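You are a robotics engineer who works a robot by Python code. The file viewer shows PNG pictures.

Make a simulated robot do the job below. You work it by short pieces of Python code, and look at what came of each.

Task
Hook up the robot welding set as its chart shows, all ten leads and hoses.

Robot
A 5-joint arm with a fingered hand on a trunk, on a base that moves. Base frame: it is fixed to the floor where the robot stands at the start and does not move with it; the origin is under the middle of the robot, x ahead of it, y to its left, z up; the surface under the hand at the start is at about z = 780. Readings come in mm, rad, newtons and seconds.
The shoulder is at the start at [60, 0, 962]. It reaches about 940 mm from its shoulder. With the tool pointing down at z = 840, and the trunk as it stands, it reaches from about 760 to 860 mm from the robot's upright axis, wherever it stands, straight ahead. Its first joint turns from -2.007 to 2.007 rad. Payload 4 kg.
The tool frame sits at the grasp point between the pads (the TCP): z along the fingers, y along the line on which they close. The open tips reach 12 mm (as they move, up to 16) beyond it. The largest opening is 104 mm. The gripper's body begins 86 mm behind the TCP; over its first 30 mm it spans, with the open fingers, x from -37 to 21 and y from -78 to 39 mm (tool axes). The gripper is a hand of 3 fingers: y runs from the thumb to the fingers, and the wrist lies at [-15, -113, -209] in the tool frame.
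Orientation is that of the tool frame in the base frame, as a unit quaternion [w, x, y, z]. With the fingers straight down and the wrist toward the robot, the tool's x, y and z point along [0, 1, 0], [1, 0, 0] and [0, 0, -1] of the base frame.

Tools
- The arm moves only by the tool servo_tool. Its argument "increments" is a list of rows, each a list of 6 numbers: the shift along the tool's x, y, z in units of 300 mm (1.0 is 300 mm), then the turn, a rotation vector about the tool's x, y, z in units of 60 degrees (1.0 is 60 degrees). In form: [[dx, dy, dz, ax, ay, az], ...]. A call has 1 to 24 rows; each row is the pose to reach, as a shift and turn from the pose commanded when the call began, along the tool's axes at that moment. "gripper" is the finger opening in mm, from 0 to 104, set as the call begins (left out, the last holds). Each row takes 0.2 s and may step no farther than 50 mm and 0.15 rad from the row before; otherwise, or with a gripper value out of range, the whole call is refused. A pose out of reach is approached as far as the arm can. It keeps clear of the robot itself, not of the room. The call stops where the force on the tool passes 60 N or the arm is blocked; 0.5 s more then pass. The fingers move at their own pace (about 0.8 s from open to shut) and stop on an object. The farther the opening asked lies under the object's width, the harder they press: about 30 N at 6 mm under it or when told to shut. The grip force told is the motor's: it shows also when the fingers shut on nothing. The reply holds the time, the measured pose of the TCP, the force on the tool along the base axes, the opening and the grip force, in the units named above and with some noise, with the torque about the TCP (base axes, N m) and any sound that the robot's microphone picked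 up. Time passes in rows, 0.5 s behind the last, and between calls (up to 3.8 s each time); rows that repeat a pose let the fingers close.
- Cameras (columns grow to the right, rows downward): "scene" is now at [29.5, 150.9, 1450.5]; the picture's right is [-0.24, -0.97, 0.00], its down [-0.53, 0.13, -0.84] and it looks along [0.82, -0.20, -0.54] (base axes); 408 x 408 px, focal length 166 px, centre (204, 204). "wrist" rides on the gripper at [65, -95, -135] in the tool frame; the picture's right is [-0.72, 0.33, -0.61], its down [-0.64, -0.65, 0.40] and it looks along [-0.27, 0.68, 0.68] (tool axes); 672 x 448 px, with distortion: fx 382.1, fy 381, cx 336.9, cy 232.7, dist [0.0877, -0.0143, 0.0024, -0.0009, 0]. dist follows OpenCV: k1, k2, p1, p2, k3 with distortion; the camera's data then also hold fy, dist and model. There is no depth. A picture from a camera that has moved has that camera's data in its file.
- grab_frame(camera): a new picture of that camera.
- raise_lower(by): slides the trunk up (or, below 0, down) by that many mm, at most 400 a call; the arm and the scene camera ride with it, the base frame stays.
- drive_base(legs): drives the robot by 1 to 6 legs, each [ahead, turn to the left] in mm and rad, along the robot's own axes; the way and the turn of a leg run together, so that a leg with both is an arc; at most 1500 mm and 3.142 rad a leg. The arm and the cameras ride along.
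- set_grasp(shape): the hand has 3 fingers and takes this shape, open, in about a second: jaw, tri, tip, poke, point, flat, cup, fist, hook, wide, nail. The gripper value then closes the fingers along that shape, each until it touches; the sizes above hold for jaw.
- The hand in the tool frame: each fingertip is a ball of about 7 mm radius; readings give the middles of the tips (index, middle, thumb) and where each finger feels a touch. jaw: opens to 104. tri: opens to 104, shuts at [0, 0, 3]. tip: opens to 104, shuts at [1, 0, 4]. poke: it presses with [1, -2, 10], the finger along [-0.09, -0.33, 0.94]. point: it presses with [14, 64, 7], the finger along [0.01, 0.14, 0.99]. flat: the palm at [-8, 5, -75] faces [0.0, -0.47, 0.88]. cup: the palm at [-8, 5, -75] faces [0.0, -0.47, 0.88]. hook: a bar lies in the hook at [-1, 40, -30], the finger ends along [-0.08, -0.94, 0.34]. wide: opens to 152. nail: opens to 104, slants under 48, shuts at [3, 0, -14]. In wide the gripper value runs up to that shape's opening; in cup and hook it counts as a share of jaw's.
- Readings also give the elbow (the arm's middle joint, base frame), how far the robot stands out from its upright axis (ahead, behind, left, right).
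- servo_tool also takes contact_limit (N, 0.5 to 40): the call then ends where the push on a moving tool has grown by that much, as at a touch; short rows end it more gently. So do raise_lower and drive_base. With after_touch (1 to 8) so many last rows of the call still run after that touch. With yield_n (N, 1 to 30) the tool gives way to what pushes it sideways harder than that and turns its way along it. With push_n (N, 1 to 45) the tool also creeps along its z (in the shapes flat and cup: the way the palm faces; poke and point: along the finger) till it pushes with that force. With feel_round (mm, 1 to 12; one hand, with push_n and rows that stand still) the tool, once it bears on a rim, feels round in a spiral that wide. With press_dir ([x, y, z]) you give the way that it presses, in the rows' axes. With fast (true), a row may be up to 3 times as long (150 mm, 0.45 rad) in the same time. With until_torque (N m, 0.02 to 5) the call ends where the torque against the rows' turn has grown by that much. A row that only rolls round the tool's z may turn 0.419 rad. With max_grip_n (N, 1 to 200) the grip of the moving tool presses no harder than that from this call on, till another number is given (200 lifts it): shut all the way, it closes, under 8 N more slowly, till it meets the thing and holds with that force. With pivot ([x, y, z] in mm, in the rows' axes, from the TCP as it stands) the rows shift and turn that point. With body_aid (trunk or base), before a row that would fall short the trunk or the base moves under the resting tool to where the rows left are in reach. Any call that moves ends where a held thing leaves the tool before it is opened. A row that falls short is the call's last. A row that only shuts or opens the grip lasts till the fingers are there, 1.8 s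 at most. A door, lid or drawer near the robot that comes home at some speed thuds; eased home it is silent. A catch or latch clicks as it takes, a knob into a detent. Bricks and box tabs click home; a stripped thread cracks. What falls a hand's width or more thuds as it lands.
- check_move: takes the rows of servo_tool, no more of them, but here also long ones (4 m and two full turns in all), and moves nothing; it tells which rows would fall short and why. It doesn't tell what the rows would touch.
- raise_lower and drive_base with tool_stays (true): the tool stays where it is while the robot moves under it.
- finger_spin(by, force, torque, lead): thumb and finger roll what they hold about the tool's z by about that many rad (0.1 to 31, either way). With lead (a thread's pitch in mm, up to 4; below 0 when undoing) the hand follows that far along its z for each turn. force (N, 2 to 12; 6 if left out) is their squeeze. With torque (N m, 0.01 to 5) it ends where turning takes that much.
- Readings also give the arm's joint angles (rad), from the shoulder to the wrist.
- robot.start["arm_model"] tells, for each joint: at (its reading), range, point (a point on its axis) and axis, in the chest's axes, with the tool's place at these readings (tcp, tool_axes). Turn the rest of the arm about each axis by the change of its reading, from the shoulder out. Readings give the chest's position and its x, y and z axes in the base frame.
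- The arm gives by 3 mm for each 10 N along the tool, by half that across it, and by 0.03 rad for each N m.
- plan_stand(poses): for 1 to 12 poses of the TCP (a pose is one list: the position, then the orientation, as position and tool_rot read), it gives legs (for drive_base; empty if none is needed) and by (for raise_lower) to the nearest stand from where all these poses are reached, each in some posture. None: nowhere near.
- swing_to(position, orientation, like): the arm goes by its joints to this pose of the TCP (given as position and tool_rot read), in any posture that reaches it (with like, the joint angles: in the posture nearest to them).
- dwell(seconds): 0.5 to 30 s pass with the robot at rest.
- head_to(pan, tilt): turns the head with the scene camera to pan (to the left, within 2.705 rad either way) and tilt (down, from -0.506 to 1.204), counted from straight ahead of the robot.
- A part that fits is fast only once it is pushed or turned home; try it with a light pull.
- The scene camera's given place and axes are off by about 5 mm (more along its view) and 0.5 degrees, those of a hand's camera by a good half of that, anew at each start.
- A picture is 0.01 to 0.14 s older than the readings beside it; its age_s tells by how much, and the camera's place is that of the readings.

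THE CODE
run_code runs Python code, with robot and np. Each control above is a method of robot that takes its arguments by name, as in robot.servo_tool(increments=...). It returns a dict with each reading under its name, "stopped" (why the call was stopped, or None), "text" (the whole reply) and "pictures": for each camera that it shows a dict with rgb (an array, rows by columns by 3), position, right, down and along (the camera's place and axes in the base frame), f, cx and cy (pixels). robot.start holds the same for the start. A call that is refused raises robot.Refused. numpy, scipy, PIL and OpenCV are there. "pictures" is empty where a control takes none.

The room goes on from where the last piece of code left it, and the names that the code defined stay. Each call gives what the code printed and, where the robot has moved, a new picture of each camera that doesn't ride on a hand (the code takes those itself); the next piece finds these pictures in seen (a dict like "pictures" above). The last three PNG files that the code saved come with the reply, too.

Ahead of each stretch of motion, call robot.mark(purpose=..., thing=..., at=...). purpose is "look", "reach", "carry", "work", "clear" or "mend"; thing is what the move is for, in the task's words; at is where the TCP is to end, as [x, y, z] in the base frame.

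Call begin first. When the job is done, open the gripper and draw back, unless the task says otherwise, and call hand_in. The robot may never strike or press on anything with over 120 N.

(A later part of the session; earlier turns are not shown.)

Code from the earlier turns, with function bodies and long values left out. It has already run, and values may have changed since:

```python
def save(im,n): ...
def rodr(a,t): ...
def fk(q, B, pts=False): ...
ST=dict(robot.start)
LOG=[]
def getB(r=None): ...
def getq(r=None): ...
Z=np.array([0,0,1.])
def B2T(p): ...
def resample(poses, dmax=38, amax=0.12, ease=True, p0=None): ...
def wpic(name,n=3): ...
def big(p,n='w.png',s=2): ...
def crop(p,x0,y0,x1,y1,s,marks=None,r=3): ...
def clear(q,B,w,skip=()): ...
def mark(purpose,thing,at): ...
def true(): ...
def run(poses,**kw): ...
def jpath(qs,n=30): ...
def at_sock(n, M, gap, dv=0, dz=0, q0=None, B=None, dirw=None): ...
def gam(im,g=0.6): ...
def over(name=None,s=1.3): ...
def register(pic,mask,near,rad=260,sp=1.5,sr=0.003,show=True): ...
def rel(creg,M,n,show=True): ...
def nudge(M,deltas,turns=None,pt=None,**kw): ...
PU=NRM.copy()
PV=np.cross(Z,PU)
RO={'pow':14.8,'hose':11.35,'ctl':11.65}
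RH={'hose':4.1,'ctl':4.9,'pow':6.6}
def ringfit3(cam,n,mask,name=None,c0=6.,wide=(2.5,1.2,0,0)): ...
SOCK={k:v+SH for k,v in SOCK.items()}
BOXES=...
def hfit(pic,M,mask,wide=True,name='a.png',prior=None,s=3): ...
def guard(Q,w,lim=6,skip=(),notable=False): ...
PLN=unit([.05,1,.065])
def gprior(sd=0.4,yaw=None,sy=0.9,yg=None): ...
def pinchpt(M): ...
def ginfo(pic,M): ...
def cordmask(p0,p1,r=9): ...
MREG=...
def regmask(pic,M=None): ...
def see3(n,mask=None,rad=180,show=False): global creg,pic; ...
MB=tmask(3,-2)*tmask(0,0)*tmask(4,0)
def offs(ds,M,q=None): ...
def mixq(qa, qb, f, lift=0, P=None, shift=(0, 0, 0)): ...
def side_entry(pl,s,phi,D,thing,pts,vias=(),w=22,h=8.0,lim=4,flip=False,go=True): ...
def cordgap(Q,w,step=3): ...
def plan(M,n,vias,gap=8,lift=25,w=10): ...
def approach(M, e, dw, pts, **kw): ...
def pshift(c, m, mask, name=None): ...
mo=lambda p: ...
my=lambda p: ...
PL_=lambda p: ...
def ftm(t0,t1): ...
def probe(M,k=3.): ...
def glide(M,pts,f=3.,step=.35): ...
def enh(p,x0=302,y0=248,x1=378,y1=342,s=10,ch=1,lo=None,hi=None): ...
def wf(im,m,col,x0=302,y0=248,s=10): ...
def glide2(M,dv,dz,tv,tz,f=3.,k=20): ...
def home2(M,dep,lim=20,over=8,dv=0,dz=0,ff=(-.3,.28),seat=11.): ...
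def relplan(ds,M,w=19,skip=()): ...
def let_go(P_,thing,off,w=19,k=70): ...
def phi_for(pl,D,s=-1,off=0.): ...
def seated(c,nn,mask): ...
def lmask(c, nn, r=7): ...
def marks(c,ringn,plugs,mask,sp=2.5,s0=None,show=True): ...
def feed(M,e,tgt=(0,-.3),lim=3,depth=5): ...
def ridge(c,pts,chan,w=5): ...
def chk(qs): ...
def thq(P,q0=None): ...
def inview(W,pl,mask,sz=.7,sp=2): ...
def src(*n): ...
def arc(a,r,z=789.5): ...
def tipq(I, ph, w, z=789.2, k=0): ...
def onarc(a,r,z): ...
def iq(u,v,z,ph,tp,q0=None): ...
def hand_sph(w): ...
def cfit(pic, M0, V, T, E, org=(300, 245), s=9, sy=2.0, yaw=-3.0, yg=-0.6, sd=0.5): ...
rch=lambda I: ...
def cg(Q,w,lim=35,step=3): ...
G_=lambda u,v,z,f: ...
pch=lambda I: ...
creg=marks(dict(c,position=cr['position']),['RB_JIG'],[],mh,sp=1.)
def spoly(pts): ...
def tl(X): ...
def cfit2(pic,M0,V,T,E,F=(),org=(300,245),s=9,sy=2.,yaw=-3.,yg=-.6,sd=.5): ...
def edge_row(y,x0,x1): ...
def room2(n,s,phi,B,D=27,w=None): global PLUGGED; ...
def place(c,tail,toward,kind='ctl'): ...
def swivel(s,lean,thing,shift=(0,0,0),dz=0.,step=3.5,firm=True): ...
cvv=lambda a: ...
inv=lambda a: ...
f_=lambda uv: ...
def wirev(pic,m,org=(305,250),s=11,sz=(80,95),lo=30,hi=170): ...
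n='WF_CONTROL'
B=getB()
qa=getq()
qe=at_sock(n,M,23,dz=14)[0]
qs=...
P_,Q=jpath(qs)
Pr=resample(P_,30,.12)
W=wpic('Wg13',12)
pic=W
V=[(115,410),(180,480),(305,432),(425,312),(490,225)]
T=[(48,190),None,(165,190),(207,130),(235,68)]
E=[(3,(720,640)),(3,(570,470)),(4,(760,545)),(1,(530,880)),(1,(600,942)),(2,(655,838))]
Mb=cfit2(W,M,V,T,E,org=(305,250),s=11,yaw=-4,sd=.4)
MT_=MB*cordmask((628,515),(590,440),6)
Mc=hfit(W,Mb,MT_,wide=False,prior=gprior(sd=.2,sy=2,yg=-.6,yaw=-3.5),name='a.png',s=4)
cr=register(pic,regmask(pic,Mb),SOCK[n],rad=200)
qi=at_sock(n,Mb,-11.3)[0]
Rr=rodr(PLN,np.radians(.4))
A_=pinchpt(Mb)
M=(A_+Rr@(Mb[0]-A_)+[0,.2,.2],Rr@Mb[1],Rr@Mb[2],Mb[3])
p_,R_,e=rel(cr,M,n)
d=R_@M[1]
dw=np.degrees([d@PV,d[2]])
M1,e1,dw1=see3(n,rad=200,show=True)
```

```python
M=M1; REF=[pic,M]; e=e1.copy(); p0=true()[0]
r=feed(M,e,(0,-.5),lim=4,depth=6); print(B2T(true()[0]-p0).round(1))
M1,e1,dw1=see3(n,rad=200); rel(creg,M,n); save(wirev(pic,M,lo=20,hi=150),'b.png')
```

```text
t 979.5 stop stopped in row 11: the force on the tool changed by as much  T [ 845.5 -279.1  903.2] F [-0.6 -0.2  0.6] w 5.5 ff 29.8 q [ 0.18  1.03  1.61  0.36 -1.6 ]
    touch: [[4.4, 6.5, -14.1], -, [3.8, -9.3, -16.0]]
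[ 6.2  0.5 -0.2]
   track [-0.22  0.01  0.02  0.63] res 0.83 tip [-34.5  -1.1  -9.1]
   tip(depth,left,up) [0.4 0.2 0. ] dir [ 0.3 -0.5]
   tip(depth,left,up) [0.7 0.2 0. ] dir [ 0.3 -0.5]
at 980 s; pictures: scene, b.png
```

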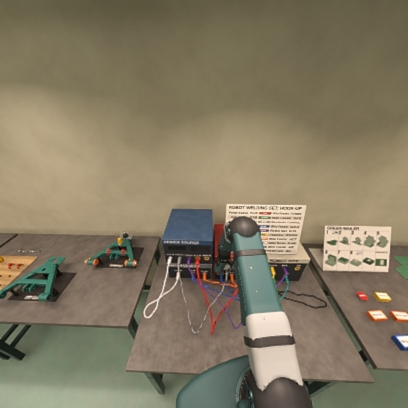

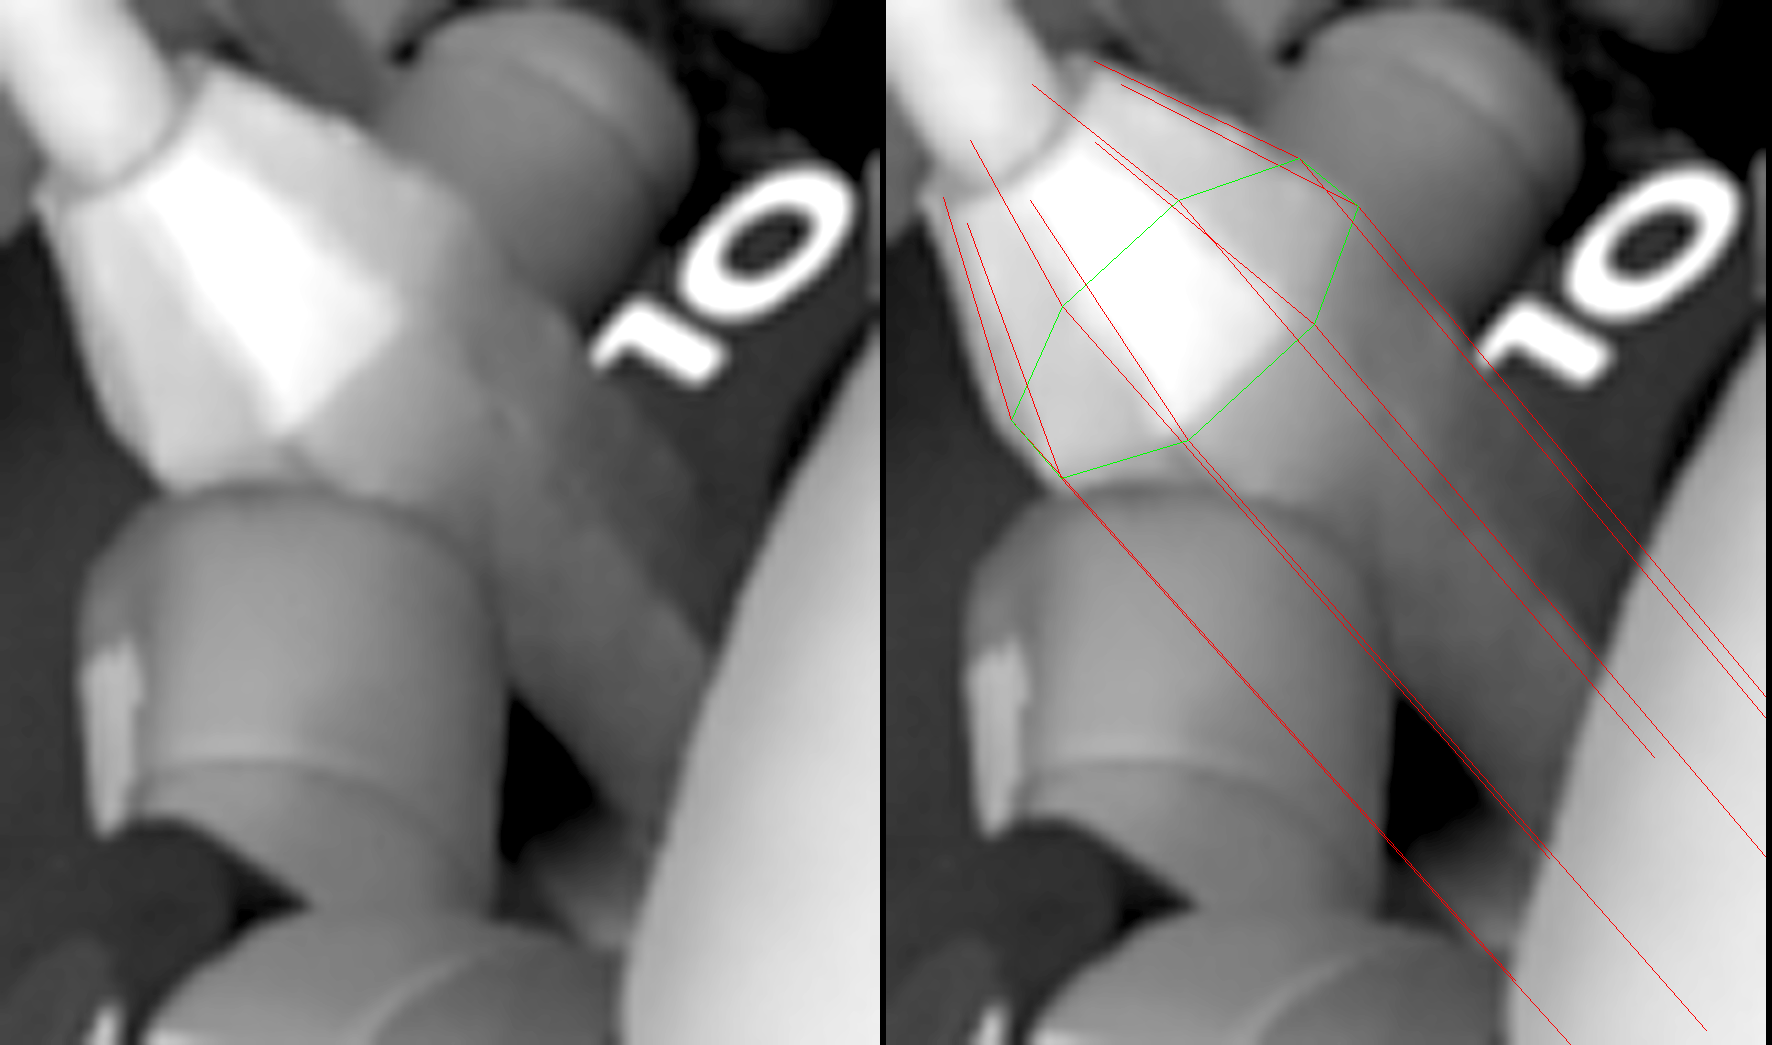

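```python
M=M1; R0=fk(getq(),getB())[1]; p0=true()[0]
r=nudge(M,[(0,0,0)]*8,push_n=6.5,press_dir=[float(x) for x in R0.T@PU]); print(B2T(true()[0]-p0).round(1),r.get('heard'))
M1,e1,dw1=see3(n,rad=200); rel(creg,M,n); save(wirev(pic,M1,lo=20,hi=150),'b.png')
```

```text
t 981.3 stop None T [ 845.8 -279.4  903. ] F [-7.4 -0.3 -1.3] w 5.6 ff 29.5 q [ 0.18  1.04  1.6   0.36 -1.6 ]
    touch: [[3.6, 6.0, -14.1], -, [3.5, -9.3, -15.5]]
[ 1.1 -0.6 -0.2] None
   track [-0.26 -0.02 -0.89  1.53] res 1.1 tip [-34.5  -1.1  -9.8]
   tip(depth,left,up) [0.7 0.3 0.3] dir [0.9 0.1]
   tip(depth,left,up) [ 0.7 -0.1 -0.2] dir [ 0.3 -0.6]
at 981 s; pictures: scene, b.png
```

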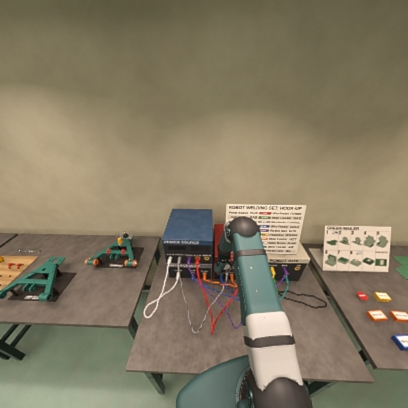

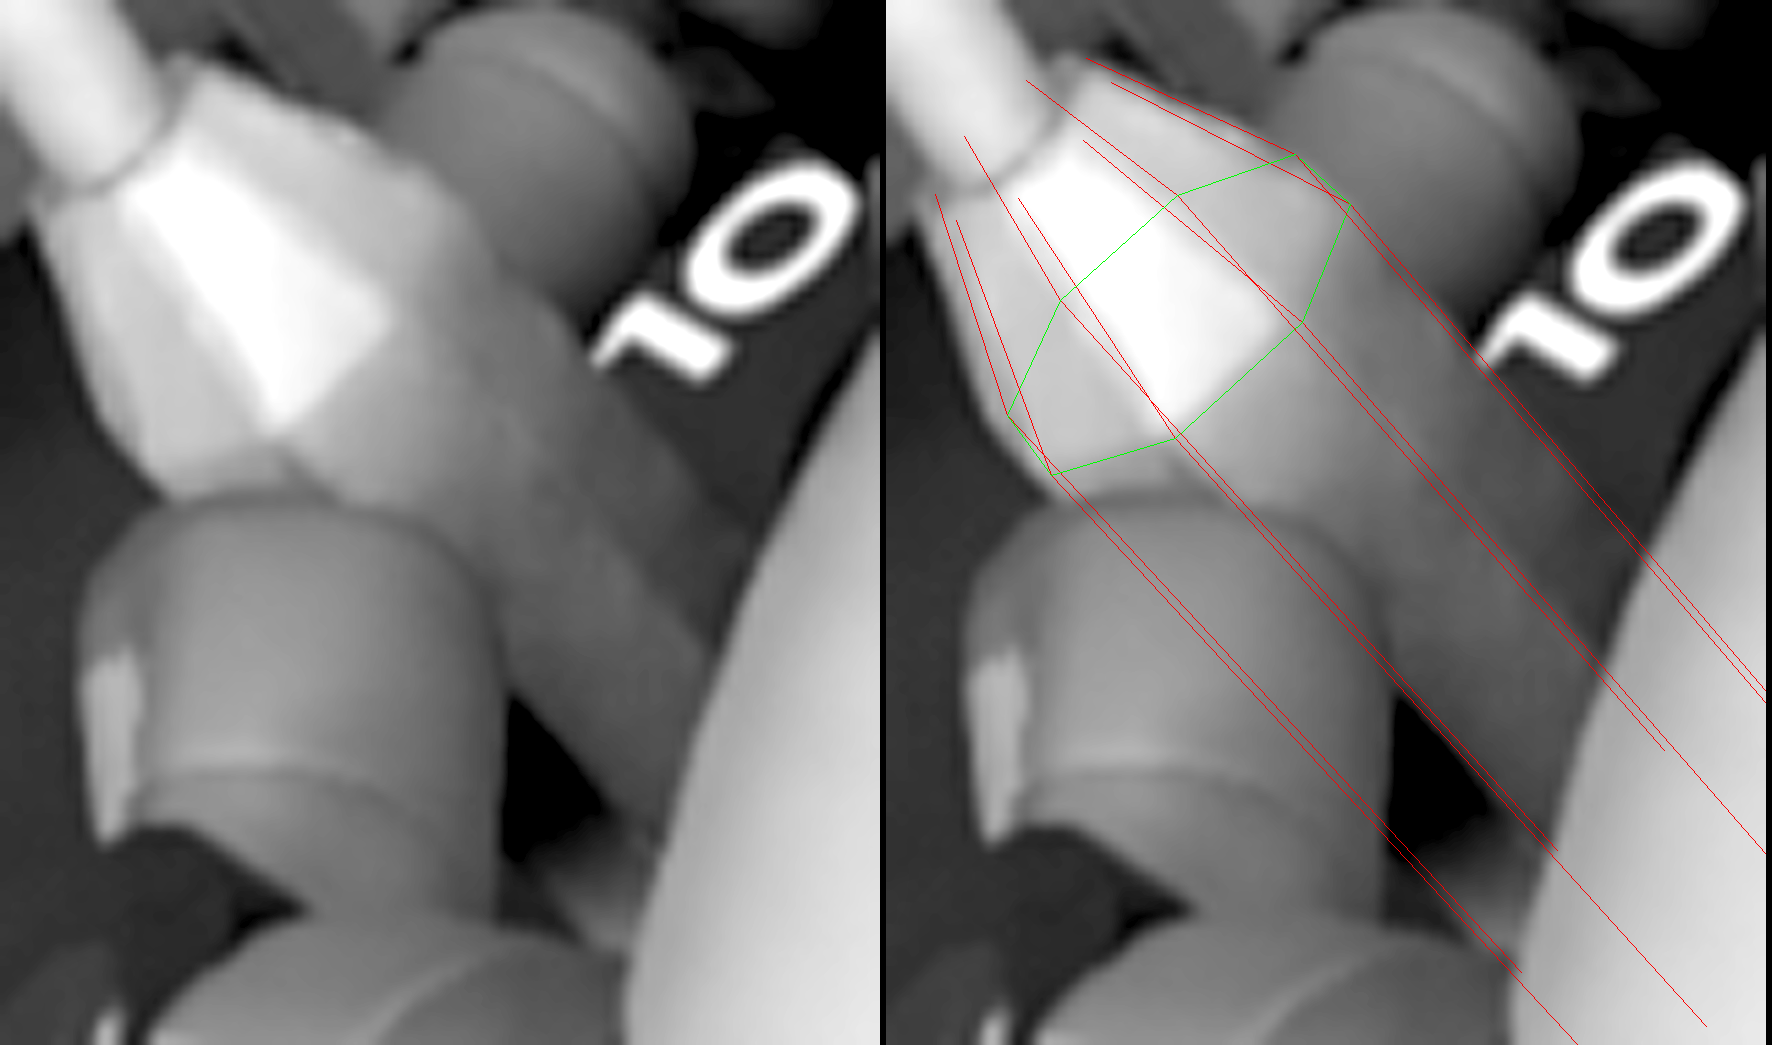

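```python
M=M1; p0=true()[0]
r=glide2(M,0,-2.6,0,-1.,f=4.5,k=14); print(B2T(true()[0]-p0).round(1),r.get('heard'))
M1,e1,dw1=see3(n,rad=200); rel(creg,M,n); save(wirev(pic,M1,lo=20,hi=150),'b.png')
```

```text
t 984.5 stop None T [ 846.1 -278.8  902.9] F [-4.4 -0.3  1.4] w 5.6 ff 29.6 q [ 0.18  1.04  1.59  0.38 -1.6 ]
    touch: [[2.4, 6.1, -13.4], -, [2.6, -9.7, -15.2]]
[ 0.6  0.3 -0.9] None
   track [-0.49  0.48 -1.09  1.91] res 1.88 tip [-34.2  -1.1  -9.4]
   tip(depth,left,up) [ 0.6  0.3 -2.2] dir [ 0.9 -0.5]
   tip(depth,left,up) [ 0.9  0.6 -2. ] dir [ 0.8 -0.6]
at 985 s; pictures: scene, b.png
```

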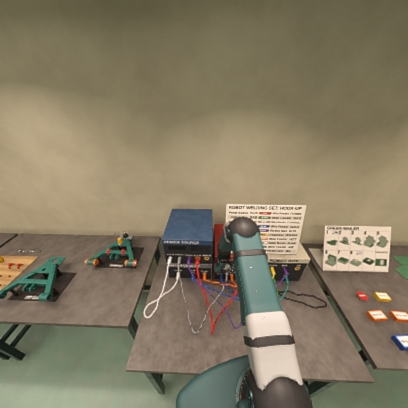

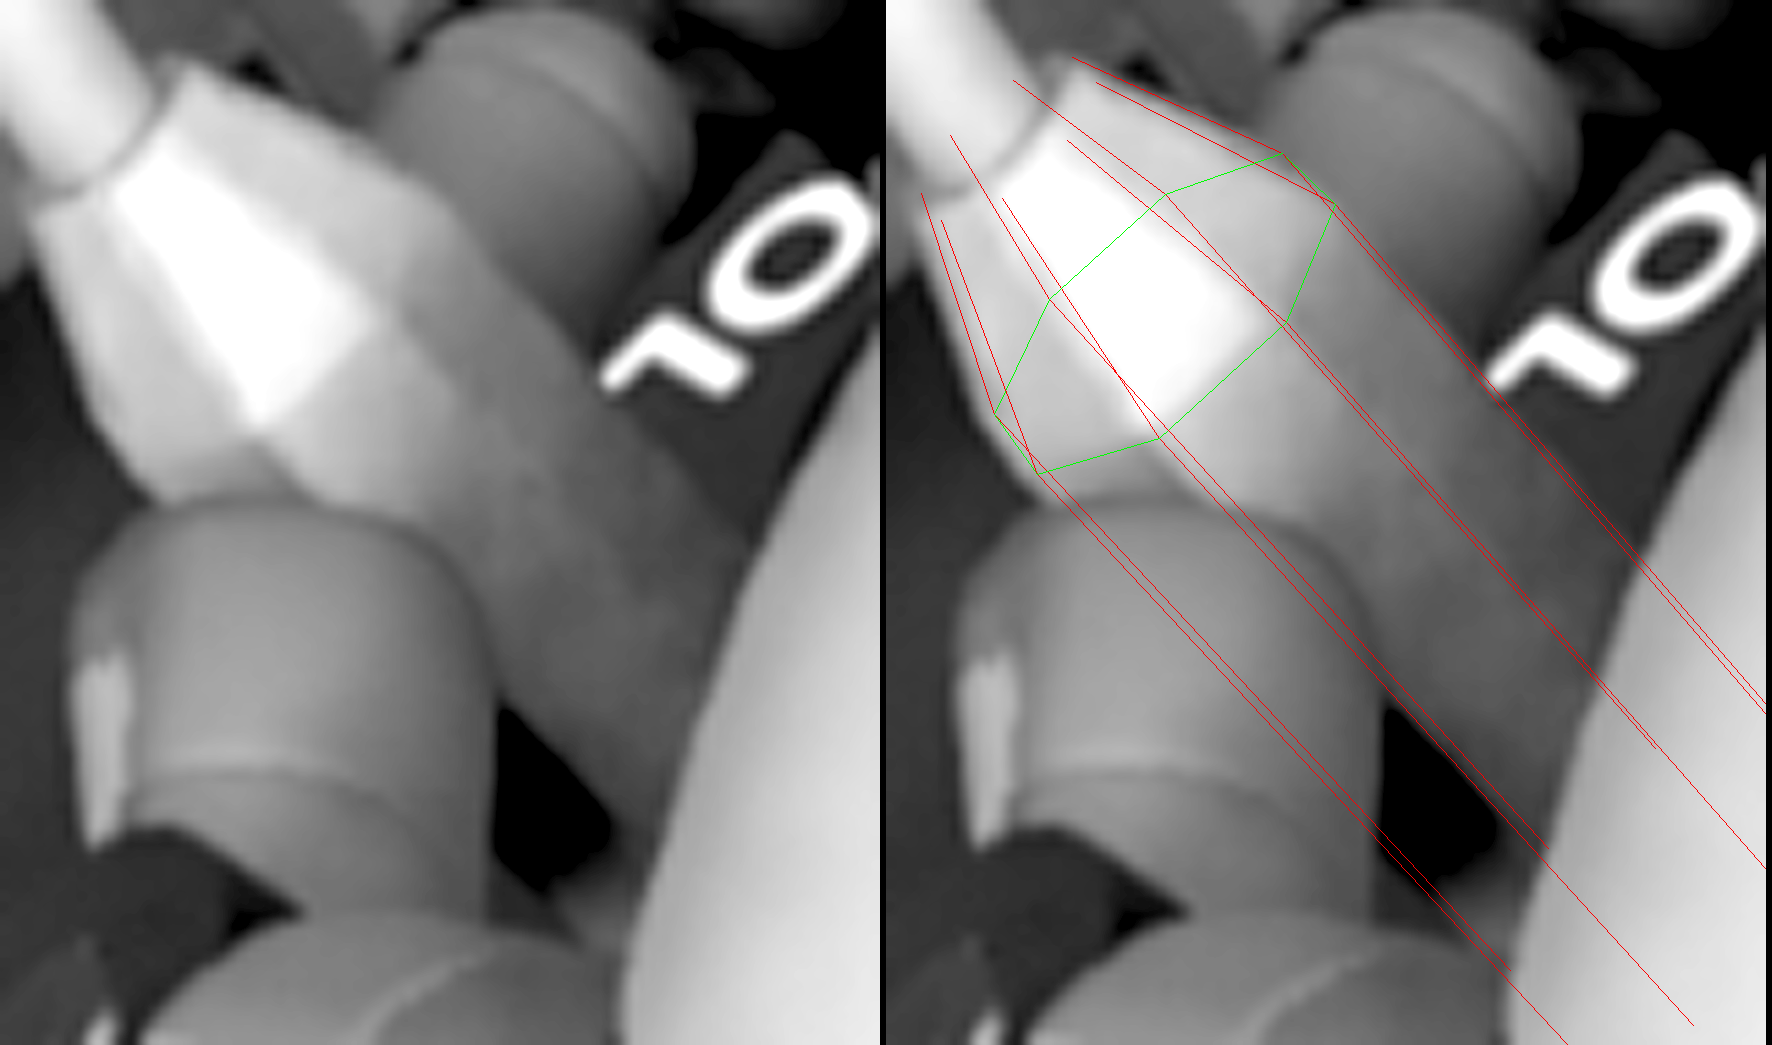

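```python
W=wpic('Wg15',14); big(W); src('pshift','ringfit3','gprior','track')
c1=register(W,regmask(W,M1),SOCK[n],rad=200); c2=register(W,regmask(W,M1),SOCK[n],rad=130); c3=register(W,regmask(W,M1),SOCK[n],rad=300)
for cc in (c1,c2,c3): rel(cc,M1,n)
mk=MREG.copy()
for nn in ('WF_HOT','WC_OUT'):
    o=ringfit3(c1,nn,mk); print(nn,None if o is None else B2T(o[1]).round(2))
for nn in ('WF_HOT','WC_OUT','WF_COLD'): seated(c1,nn,mk)
save(gam(crop(W,300,245,390,355,10),.6),'b.png')
```

```text
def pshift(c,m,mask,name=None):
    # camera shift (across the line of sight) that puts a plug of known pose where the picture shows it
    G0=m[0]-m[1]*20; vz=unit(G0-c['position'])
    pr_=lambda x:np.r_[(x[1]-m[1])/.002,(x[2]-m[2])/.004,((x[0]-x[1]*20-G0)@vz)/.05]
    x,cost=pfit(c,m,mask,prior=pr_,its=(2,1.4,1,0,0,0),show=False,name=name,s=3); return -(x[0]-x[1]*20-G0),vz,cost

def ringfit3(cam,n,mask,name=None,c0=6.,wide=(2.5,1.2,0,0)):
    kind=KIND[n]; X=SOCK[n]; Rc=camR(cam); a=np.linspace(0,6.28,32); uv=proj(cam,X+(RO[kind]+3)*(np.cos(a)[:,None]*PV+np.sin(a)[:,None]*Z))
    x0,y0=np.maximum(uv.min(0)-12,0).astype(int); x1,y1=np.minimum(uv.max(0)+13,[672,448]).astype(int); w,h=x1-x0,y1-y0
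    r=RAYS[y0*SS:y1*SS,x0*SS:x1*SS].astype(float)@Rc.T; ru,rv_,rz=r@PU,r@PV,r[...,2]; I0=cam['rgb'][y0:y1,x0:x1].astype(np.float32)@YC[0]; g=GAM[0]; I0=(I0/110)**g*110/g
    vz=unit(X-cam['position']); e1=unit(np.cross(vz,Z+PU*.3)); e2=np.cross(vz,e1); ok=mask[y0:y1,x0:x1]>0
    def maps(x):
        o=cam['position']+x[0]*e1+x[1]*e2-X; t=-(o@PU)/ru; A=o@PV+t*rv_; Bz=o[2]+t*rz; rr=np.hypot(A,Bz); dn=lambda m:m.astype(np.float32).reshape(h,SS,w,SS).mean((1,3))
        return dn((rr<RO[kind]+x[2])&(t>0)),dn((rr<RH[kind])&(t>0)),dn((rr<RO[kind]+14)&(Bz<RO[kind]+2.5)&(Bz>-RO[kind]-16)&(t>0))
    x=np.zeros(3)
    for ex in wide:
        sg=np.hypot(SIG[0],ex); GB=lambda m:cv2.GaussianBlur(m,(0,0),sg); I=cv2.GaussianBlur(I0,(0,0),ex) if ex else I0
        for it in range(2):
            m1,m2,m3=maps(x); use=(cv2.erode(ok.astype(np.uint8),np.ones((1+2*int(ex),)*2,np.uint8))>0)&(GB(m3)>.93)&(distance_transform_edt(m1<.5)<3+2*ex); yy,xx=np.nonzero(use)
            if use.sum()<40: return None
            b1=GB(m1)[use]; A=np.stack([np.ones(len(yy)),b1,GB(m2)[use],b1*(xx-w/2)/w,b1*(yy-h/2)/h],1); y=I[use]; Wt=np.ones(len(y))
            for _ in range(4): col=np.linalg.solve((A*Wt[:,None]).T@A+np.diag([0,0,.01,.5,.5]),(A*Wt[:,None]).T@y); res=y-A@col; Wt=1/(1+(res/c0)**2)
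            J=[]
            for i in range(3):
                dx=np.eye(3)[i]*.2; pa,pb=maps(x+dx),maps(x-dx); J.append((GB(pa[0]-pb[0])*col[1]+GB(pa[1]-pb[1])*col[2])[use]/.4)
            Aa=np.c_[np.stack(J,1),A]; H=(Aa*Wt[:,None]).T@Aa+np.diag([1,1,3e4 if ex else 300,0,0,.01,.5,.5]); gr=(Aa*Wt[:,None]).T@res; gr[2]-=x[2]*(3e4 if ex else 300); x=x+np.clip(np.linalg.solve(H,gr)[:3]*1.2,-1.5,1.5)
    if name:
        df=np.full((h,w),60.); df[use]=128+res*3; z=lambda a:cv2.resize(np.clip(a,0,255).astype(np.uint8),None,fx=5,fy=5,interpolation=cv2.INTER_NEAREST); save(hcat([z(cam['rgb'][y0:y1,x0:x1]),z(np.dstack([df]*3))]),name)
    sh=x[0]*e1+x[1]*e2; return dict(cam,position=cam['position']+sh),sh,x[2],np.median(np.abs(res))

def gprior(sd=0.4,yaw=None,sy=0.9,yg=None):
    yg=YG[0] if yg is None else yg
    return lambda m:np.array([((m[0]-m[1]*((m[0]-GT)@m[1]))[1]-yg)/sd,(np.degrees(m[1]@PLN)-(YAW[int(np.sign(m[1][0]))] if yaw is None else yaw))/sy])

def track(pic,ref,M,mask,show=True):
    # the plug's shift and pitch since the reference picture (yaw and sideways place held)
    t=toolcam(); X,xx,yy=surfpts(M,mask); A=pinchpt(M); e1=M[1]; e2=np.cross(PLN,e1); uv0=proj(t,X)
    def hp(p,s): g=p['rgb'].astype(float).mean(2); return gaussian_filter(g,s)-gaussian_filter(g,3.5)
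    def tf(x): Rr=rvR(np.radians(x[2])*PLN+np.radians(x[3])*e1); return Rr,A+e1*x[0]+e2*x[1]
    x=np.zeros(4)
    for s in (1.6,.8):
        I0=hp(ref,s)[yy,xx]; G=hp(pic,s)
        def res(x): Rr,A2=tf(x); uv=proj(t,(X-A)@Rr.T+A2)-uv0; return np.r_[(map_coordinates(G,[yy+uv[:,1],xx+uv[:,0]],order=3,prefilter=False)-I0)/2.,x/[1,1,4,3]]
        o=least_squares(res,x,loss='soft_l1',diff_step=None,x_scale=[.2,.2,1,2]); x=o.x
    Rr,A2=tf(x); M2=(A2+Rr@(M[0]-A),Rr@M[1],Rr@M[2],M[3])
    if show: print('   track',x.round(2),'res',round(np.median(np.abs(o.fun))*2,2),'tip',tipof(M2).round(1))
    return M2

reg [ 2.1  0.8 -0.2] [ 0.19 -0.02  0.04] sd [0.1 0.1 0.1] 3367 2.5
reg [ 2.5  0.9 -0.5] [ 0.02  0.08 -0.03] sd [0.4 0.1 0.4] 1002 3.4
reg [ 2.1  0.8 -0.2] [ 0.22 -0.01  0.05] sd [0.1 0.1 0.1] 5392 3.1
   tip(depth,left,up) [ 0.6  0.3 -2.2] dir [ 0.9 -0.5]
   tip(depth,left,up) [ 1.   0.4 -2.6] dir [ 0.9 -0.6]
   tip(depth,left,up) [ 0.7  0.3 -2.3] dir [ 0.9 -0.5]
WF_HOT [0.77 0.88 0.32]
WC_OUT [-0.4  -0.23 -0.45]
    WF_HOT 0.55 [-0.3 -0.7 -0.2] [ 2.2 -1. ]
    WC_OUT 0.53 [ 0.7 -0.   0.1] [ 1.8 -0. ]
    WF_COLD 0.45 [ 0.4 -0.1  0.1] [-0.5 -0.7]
at 985 s; pictures: w.png, b.png
```

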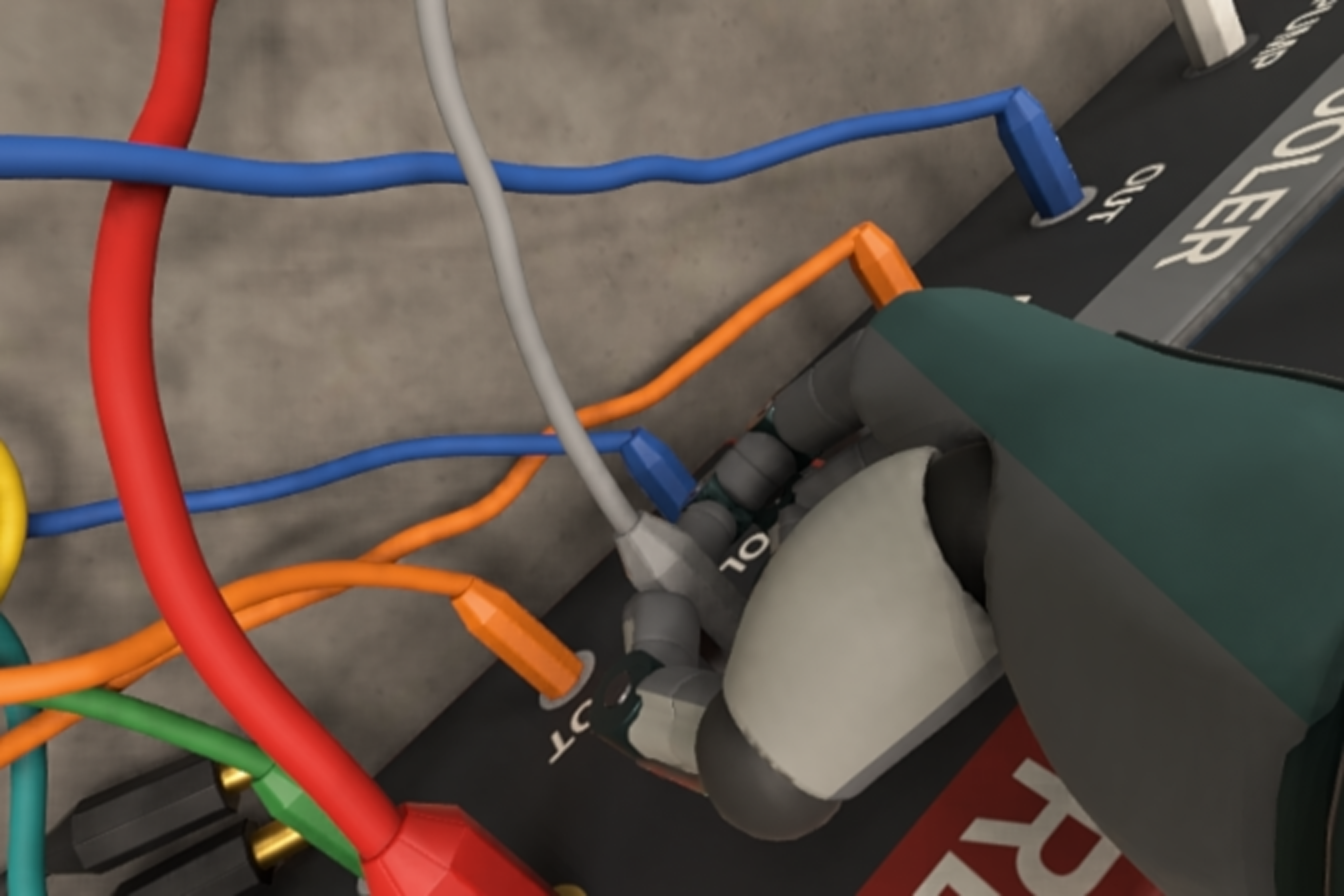

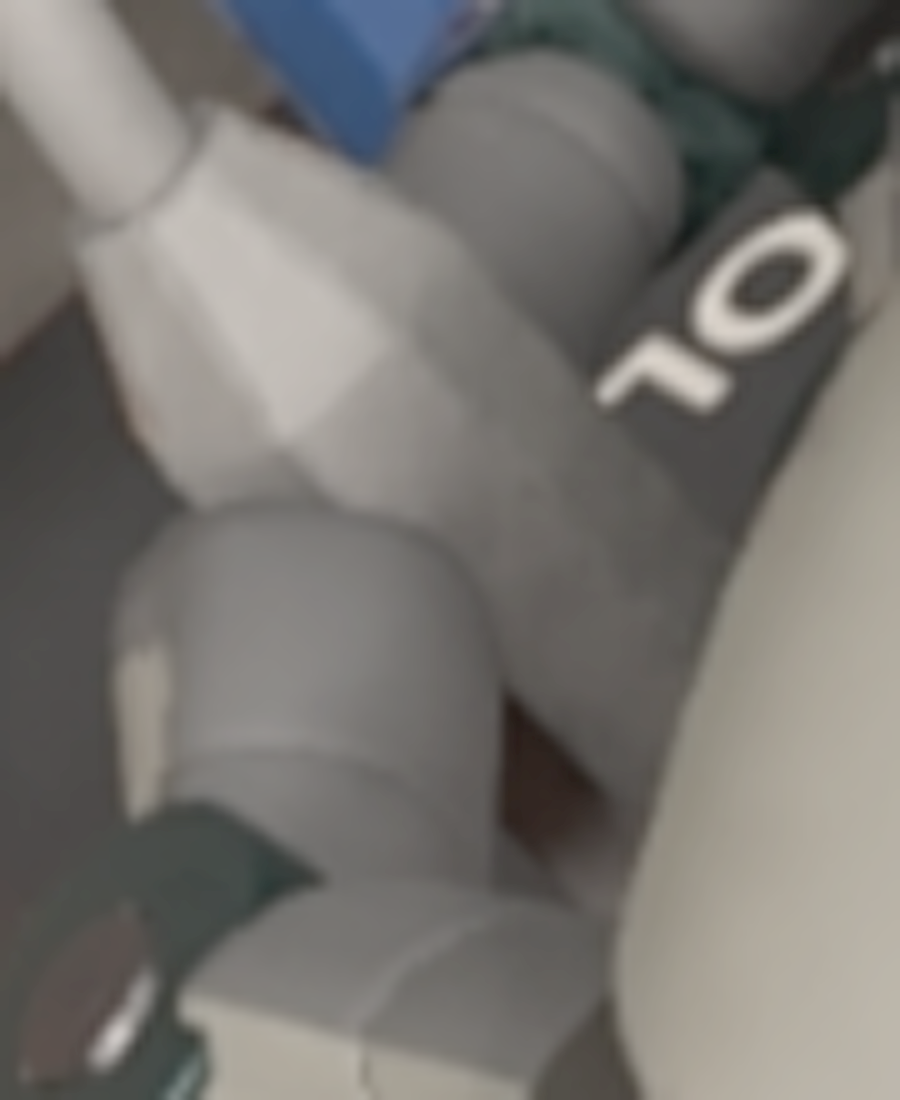

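```python
V=[(135,435),None,(288,440),(398,343),(455,240)]; T=[(75,245),None,(152,225),(197,168),(220,112)]; E=[(2,(510,685)),(2,(600,790)),(4,(598,400)),(4,(720,540)),(0,(505,832)),(0,(578,912))]
for yaw,sy in ((-4,2),(0,.3),(-4,.3),(-8,.3),(-4,10)):
    m=cfit2(W,M1,V,T,E,org=(300,245),s=10,yaw=yaw,sy=sy,sd=.4); rel(c1,m,n)
MT_=MB*cordmask((622,518),(578,440),6)
for yaw,sy in ((0,.3),(-4,.3),(-8,.3),(-4,6)):
    m2=hfit(W,m,MT_,wide=False,prior=gprior(sd=.25,sy=sy,yg=-.6,yaw=yaw),name='a.png',s=5); rel(c1,m2,n)
save(wirev(W,m,lo=20,hi=190),'b.png'); print(ftm(975,986))
```

```text
cost 10.0 sd [0.42 0.6  0.77 1.22 1.21 0.79]   A [  2.6  -1.  -15.8] D 26.2 phi 8.2 yaw -5.1 tip [-34.5  -2.8 -10.4]
   tip(depth,left,up) [ 0.8 -0.4 -0.4] dir [0.4 2.6]
cost 17.6 sd [0.41 0.62 0.83 0.82 0.55 0.97]   A [  2.5  -1.  -15.7] D 25.0 phi 13.1 yaw -0.4 tip [-32.9   0.   -7.4]
   tip(depth,left,up) [-0.3 -0.1 -4.7] dir [ 1. -4.]
cost 10.4 sd [0.35 0.59 0.78 0.5  0.3  0.76]   A [  2.6  -1.  -15.7] D 26.0 phi 9.2 yaw -4.1 tip [-34.2  -2.2  -9.8]
   tip(depth,left,up) [ 0.6 -0.3 -1.3] dir [0.6 1.2]
cost 11.0 sd [0.33 0.54 0.69 0.55 0.31 0.78]   A [  2.6  -1.  -15.9] D 26.9 phi 5.4 yaw -7.9 tip [-35.2  -4.6 -12.3]
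   tip(depth,left,up) [ 1.2 -0.7  2.2] dir [-0.1  6.4]
cost 9.8 sd [0.44 0.6  0.77 1.4  1.41 0.8 ]   A [  2.6  -1.  -15.8] D 26.3 phi 7.8 yaw -5.6 tip [-34.7  -3.1 -10.7]
   tip(depth,left,up) [ 0.9 -0.5  0. ] dir [0.3 3.2]
   cost 0.35   A [  2.5  -0.6 -15.8] D 24.7 phi 12.0 yaw -0.1 tip [-32.7   0.6  -8.3]
   tip(depth,left,up) [-0.7  0.9 -4.3] dir [ 2.  -3.3]
   cost 0.32   A [  2.6  -0.6 -15.7] D 26.1 phi 7.9 yaw -4.1 tip [-34.5  -1.8 -10.5]
   tip(depth,left,up) [ 0.7  0.5 -0.9] dir [1.4 2.1]
   cost 0.35   A [  2.7  -0.7 -15.7] D 27.0 phi 4.3 yaw -7.9 tip [-35.3  -4.3 -12.9]
   tip(depth,left,up) [ 1.2 -0.1  2.5] dir [0.6 7.2]
   cost 0.32   A [  2.6  -0.7 -15.8] D 26.4 phi 6.9 yaw -5.0 tip [-34.8  -2.4 -11.2]
   tip(depth,left,up) [0.9 0.4 0. ] dir [1.3 3.5]
(5, array([  4.2,   8.6, -13.9]), array([  3.7, -11.6, -16.2]), np.float64(1.6), array([0.1, 0.5]))
at 985 s; pictures: a.png, b.png
```

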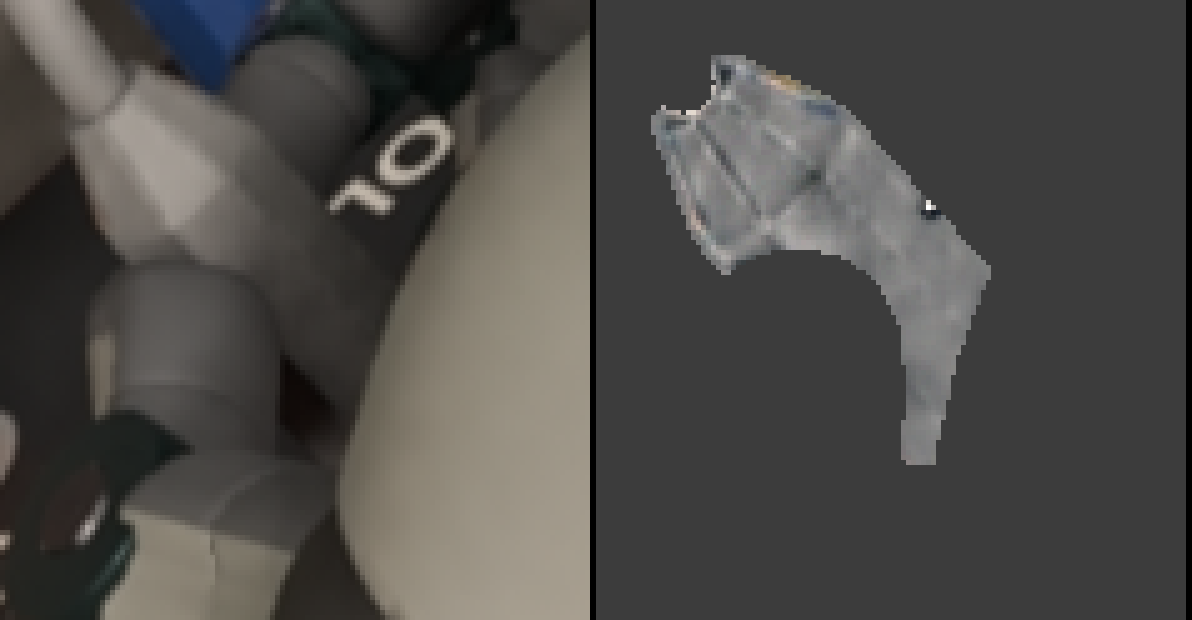

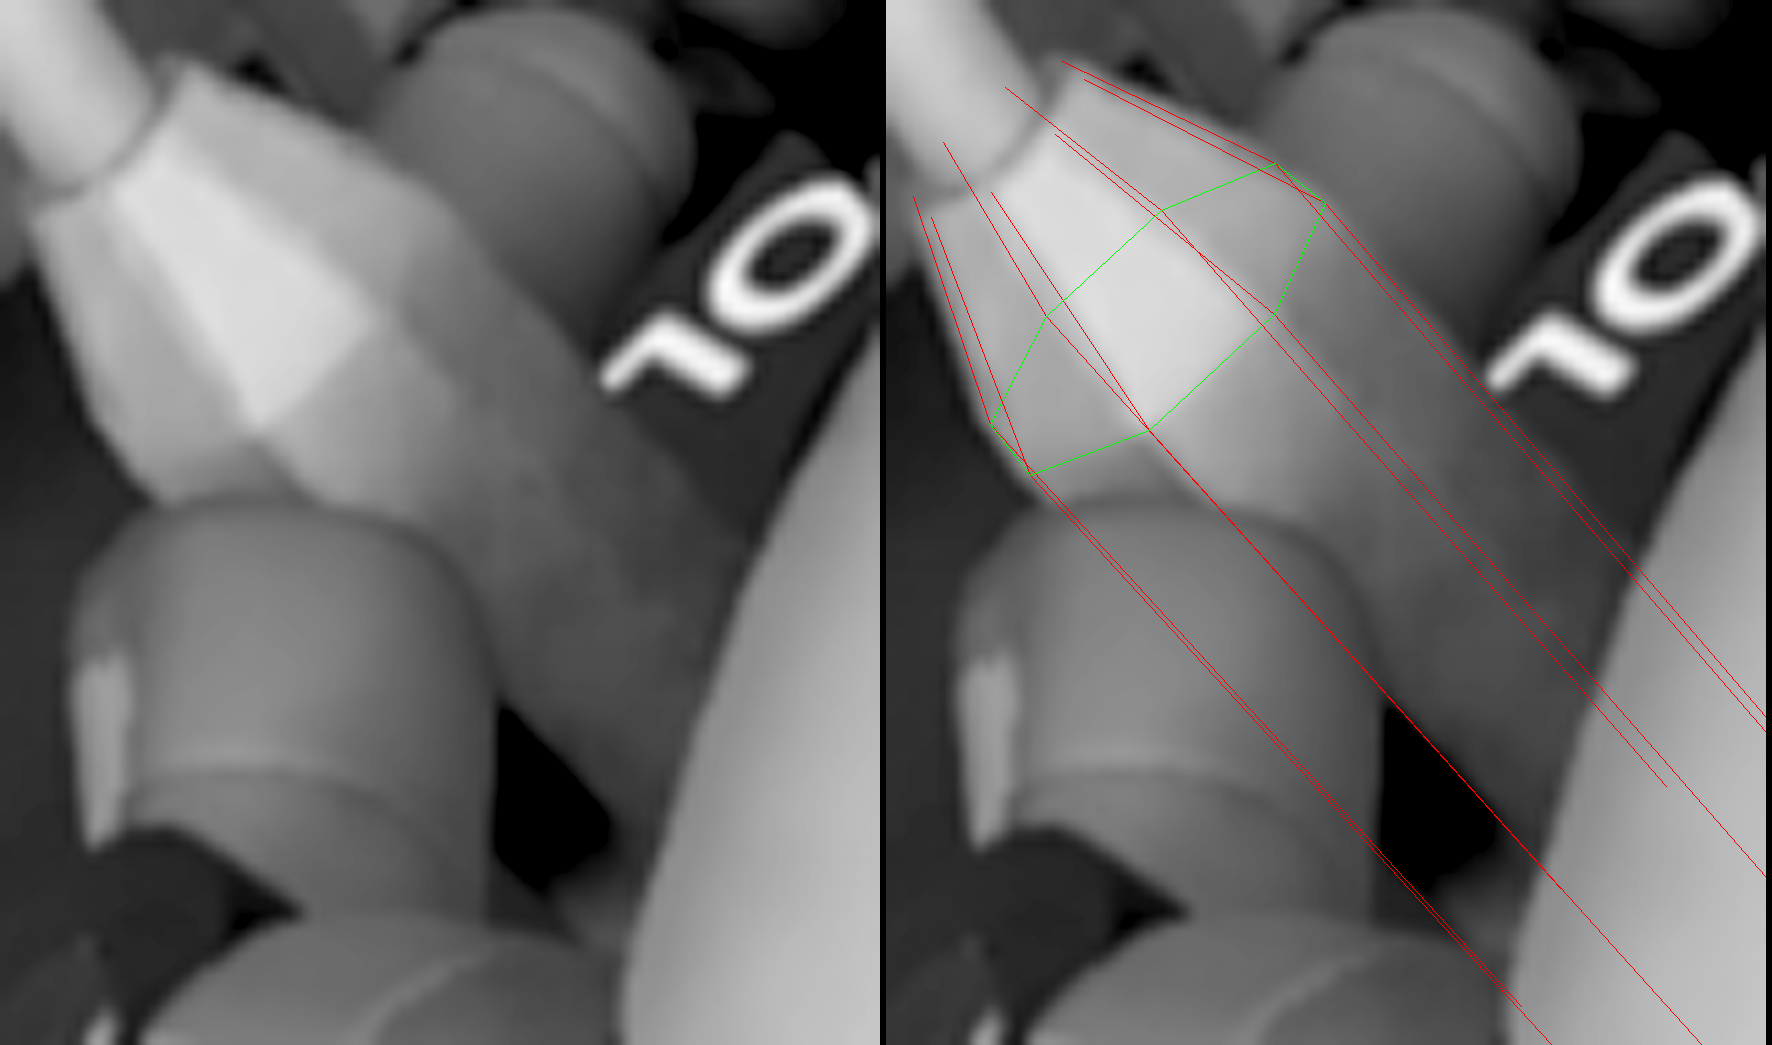

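```python
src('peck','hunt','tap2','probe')
for r_ in LOG[-6:]: print(r_['t'],B2T(np.array(r_['ft_force'])).round(1),B2T(np.array(r_['wrist_torque'])).round(3),r_.get('mean force'))
print(RH,RO)
```

```text
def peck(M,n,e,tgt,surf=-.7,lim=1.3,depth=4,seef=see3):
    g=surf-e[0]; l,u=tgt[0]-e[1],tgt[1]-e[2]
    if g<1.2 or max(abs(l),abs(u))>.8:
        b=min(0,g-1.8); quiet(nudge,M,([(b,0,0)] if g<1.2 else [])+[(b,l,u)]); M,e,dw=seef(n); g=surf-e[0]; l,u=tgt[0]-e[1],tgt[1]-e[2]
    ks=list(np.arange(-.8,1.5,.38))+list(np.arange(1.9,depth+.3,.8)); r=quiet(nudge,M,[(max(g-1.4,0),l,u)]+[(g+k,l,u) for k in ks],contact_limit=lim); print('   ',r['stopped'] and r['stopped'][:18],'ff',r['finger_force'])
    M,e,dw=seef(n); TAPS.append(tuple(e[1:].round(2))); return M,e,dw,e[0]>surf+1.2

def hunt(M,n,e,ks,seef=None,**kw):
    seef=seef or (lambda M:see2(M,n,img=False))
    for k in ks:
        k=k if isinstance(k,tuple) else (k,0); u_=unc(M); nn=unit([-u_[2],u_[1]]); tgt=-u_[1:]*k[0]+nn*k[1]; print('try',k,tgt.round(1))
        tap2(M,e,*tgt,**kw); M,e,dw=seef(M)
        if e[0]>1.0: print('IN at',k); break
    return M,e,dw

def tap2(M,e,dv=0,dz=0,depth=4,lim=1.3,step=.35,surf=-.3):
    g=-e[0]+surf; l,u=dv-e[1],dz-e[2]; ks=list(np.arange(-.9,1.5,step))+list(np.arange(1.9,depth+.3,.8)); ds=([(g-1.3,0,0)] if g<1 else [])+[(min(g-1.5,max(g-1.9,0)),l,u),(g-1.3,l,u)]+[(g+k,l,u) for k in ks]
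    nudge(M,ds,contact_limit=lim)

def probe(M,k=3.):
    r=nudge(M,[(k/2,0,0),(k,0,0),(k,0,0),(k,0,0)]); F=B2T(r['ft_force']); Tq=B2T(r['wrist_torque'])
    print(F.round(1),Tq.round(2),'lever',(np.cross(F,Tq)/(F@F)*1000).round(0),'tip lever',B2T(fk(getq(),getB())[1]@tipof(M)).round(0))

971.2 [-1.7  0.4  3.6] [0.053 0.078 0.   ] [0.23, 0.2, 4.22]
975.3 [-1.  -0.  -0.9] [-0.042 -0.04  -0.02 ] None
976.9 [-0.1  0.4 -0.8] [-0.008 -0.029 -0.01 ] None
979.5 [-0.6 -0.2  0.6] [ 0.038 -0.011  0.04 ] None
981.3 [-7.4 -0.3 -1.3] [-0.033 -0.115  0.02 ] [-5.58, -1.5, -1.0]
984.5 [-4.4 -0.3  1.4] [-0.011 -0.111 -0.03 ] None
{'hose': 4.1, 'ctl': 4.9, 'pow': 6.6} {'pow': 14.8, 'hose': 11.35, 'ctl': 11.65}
at 985 s; pictures: none, as the robot has not moved
```

```python
r=robot.grab_frame(camera='wrist'); print(r['text'][:900]); print(r.keys())
```

```text
taken
dict_keys(['stopped', 'text', 'taken', 'pictures'])
at 985 s; pictures: none, as the robot has not moved
```

```python
M=M1; p0=true()[0]
r=nudge(M,[(-.5,0,0),(-1.0,0,0),(-1.3,0,0),(-1.3,0,0),(-.7,0,0),(0,0,0),(.6,0,0),(1.2,0,0),(1.2,0,0),(1.2,0,0)]); print(B2T(true()[0]-p0).round(1),B2T(np.array(ST['mean force'])).round(2) if ST.get('mean force') is not None else None,B2T(ST['wrist_torque']).round(3))
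M1,e1,dw1=see3(n,rad=200); rel(creg,M,n); save(wirev(pic,M1,lo=20,hi=190),'b.png')
```

```text
t 986.6 stop None T [ 848.  -278.7  901.8] F [-1.9 -1.1 -0.6] w 5.6 ff 30.3 q [ 0.18  1.05  1.58  0.39 -1.6 ]
    touch: [[4.0, 4.8, -13.0], -, [2.4, -9.4, -15.1]]
[ 0.7 -0.4 -0.3] [-2.38 -0.59 -0.87] [-0.018 -0.026 -0.05 ]
   track [0.5  0.57 0.57 0.69] res 1.47 tip [-35.   -1.2  -8.1]
   tip(depth,left,up) [ 3.2 -0.5 -3.6] dir [-0.2 -1.8]
   tip(depth,left,up) [ 2.3  0.2 -2.6] dir [ 0.9 -0.6]
at 987 s; pictures: scene, b.png
```

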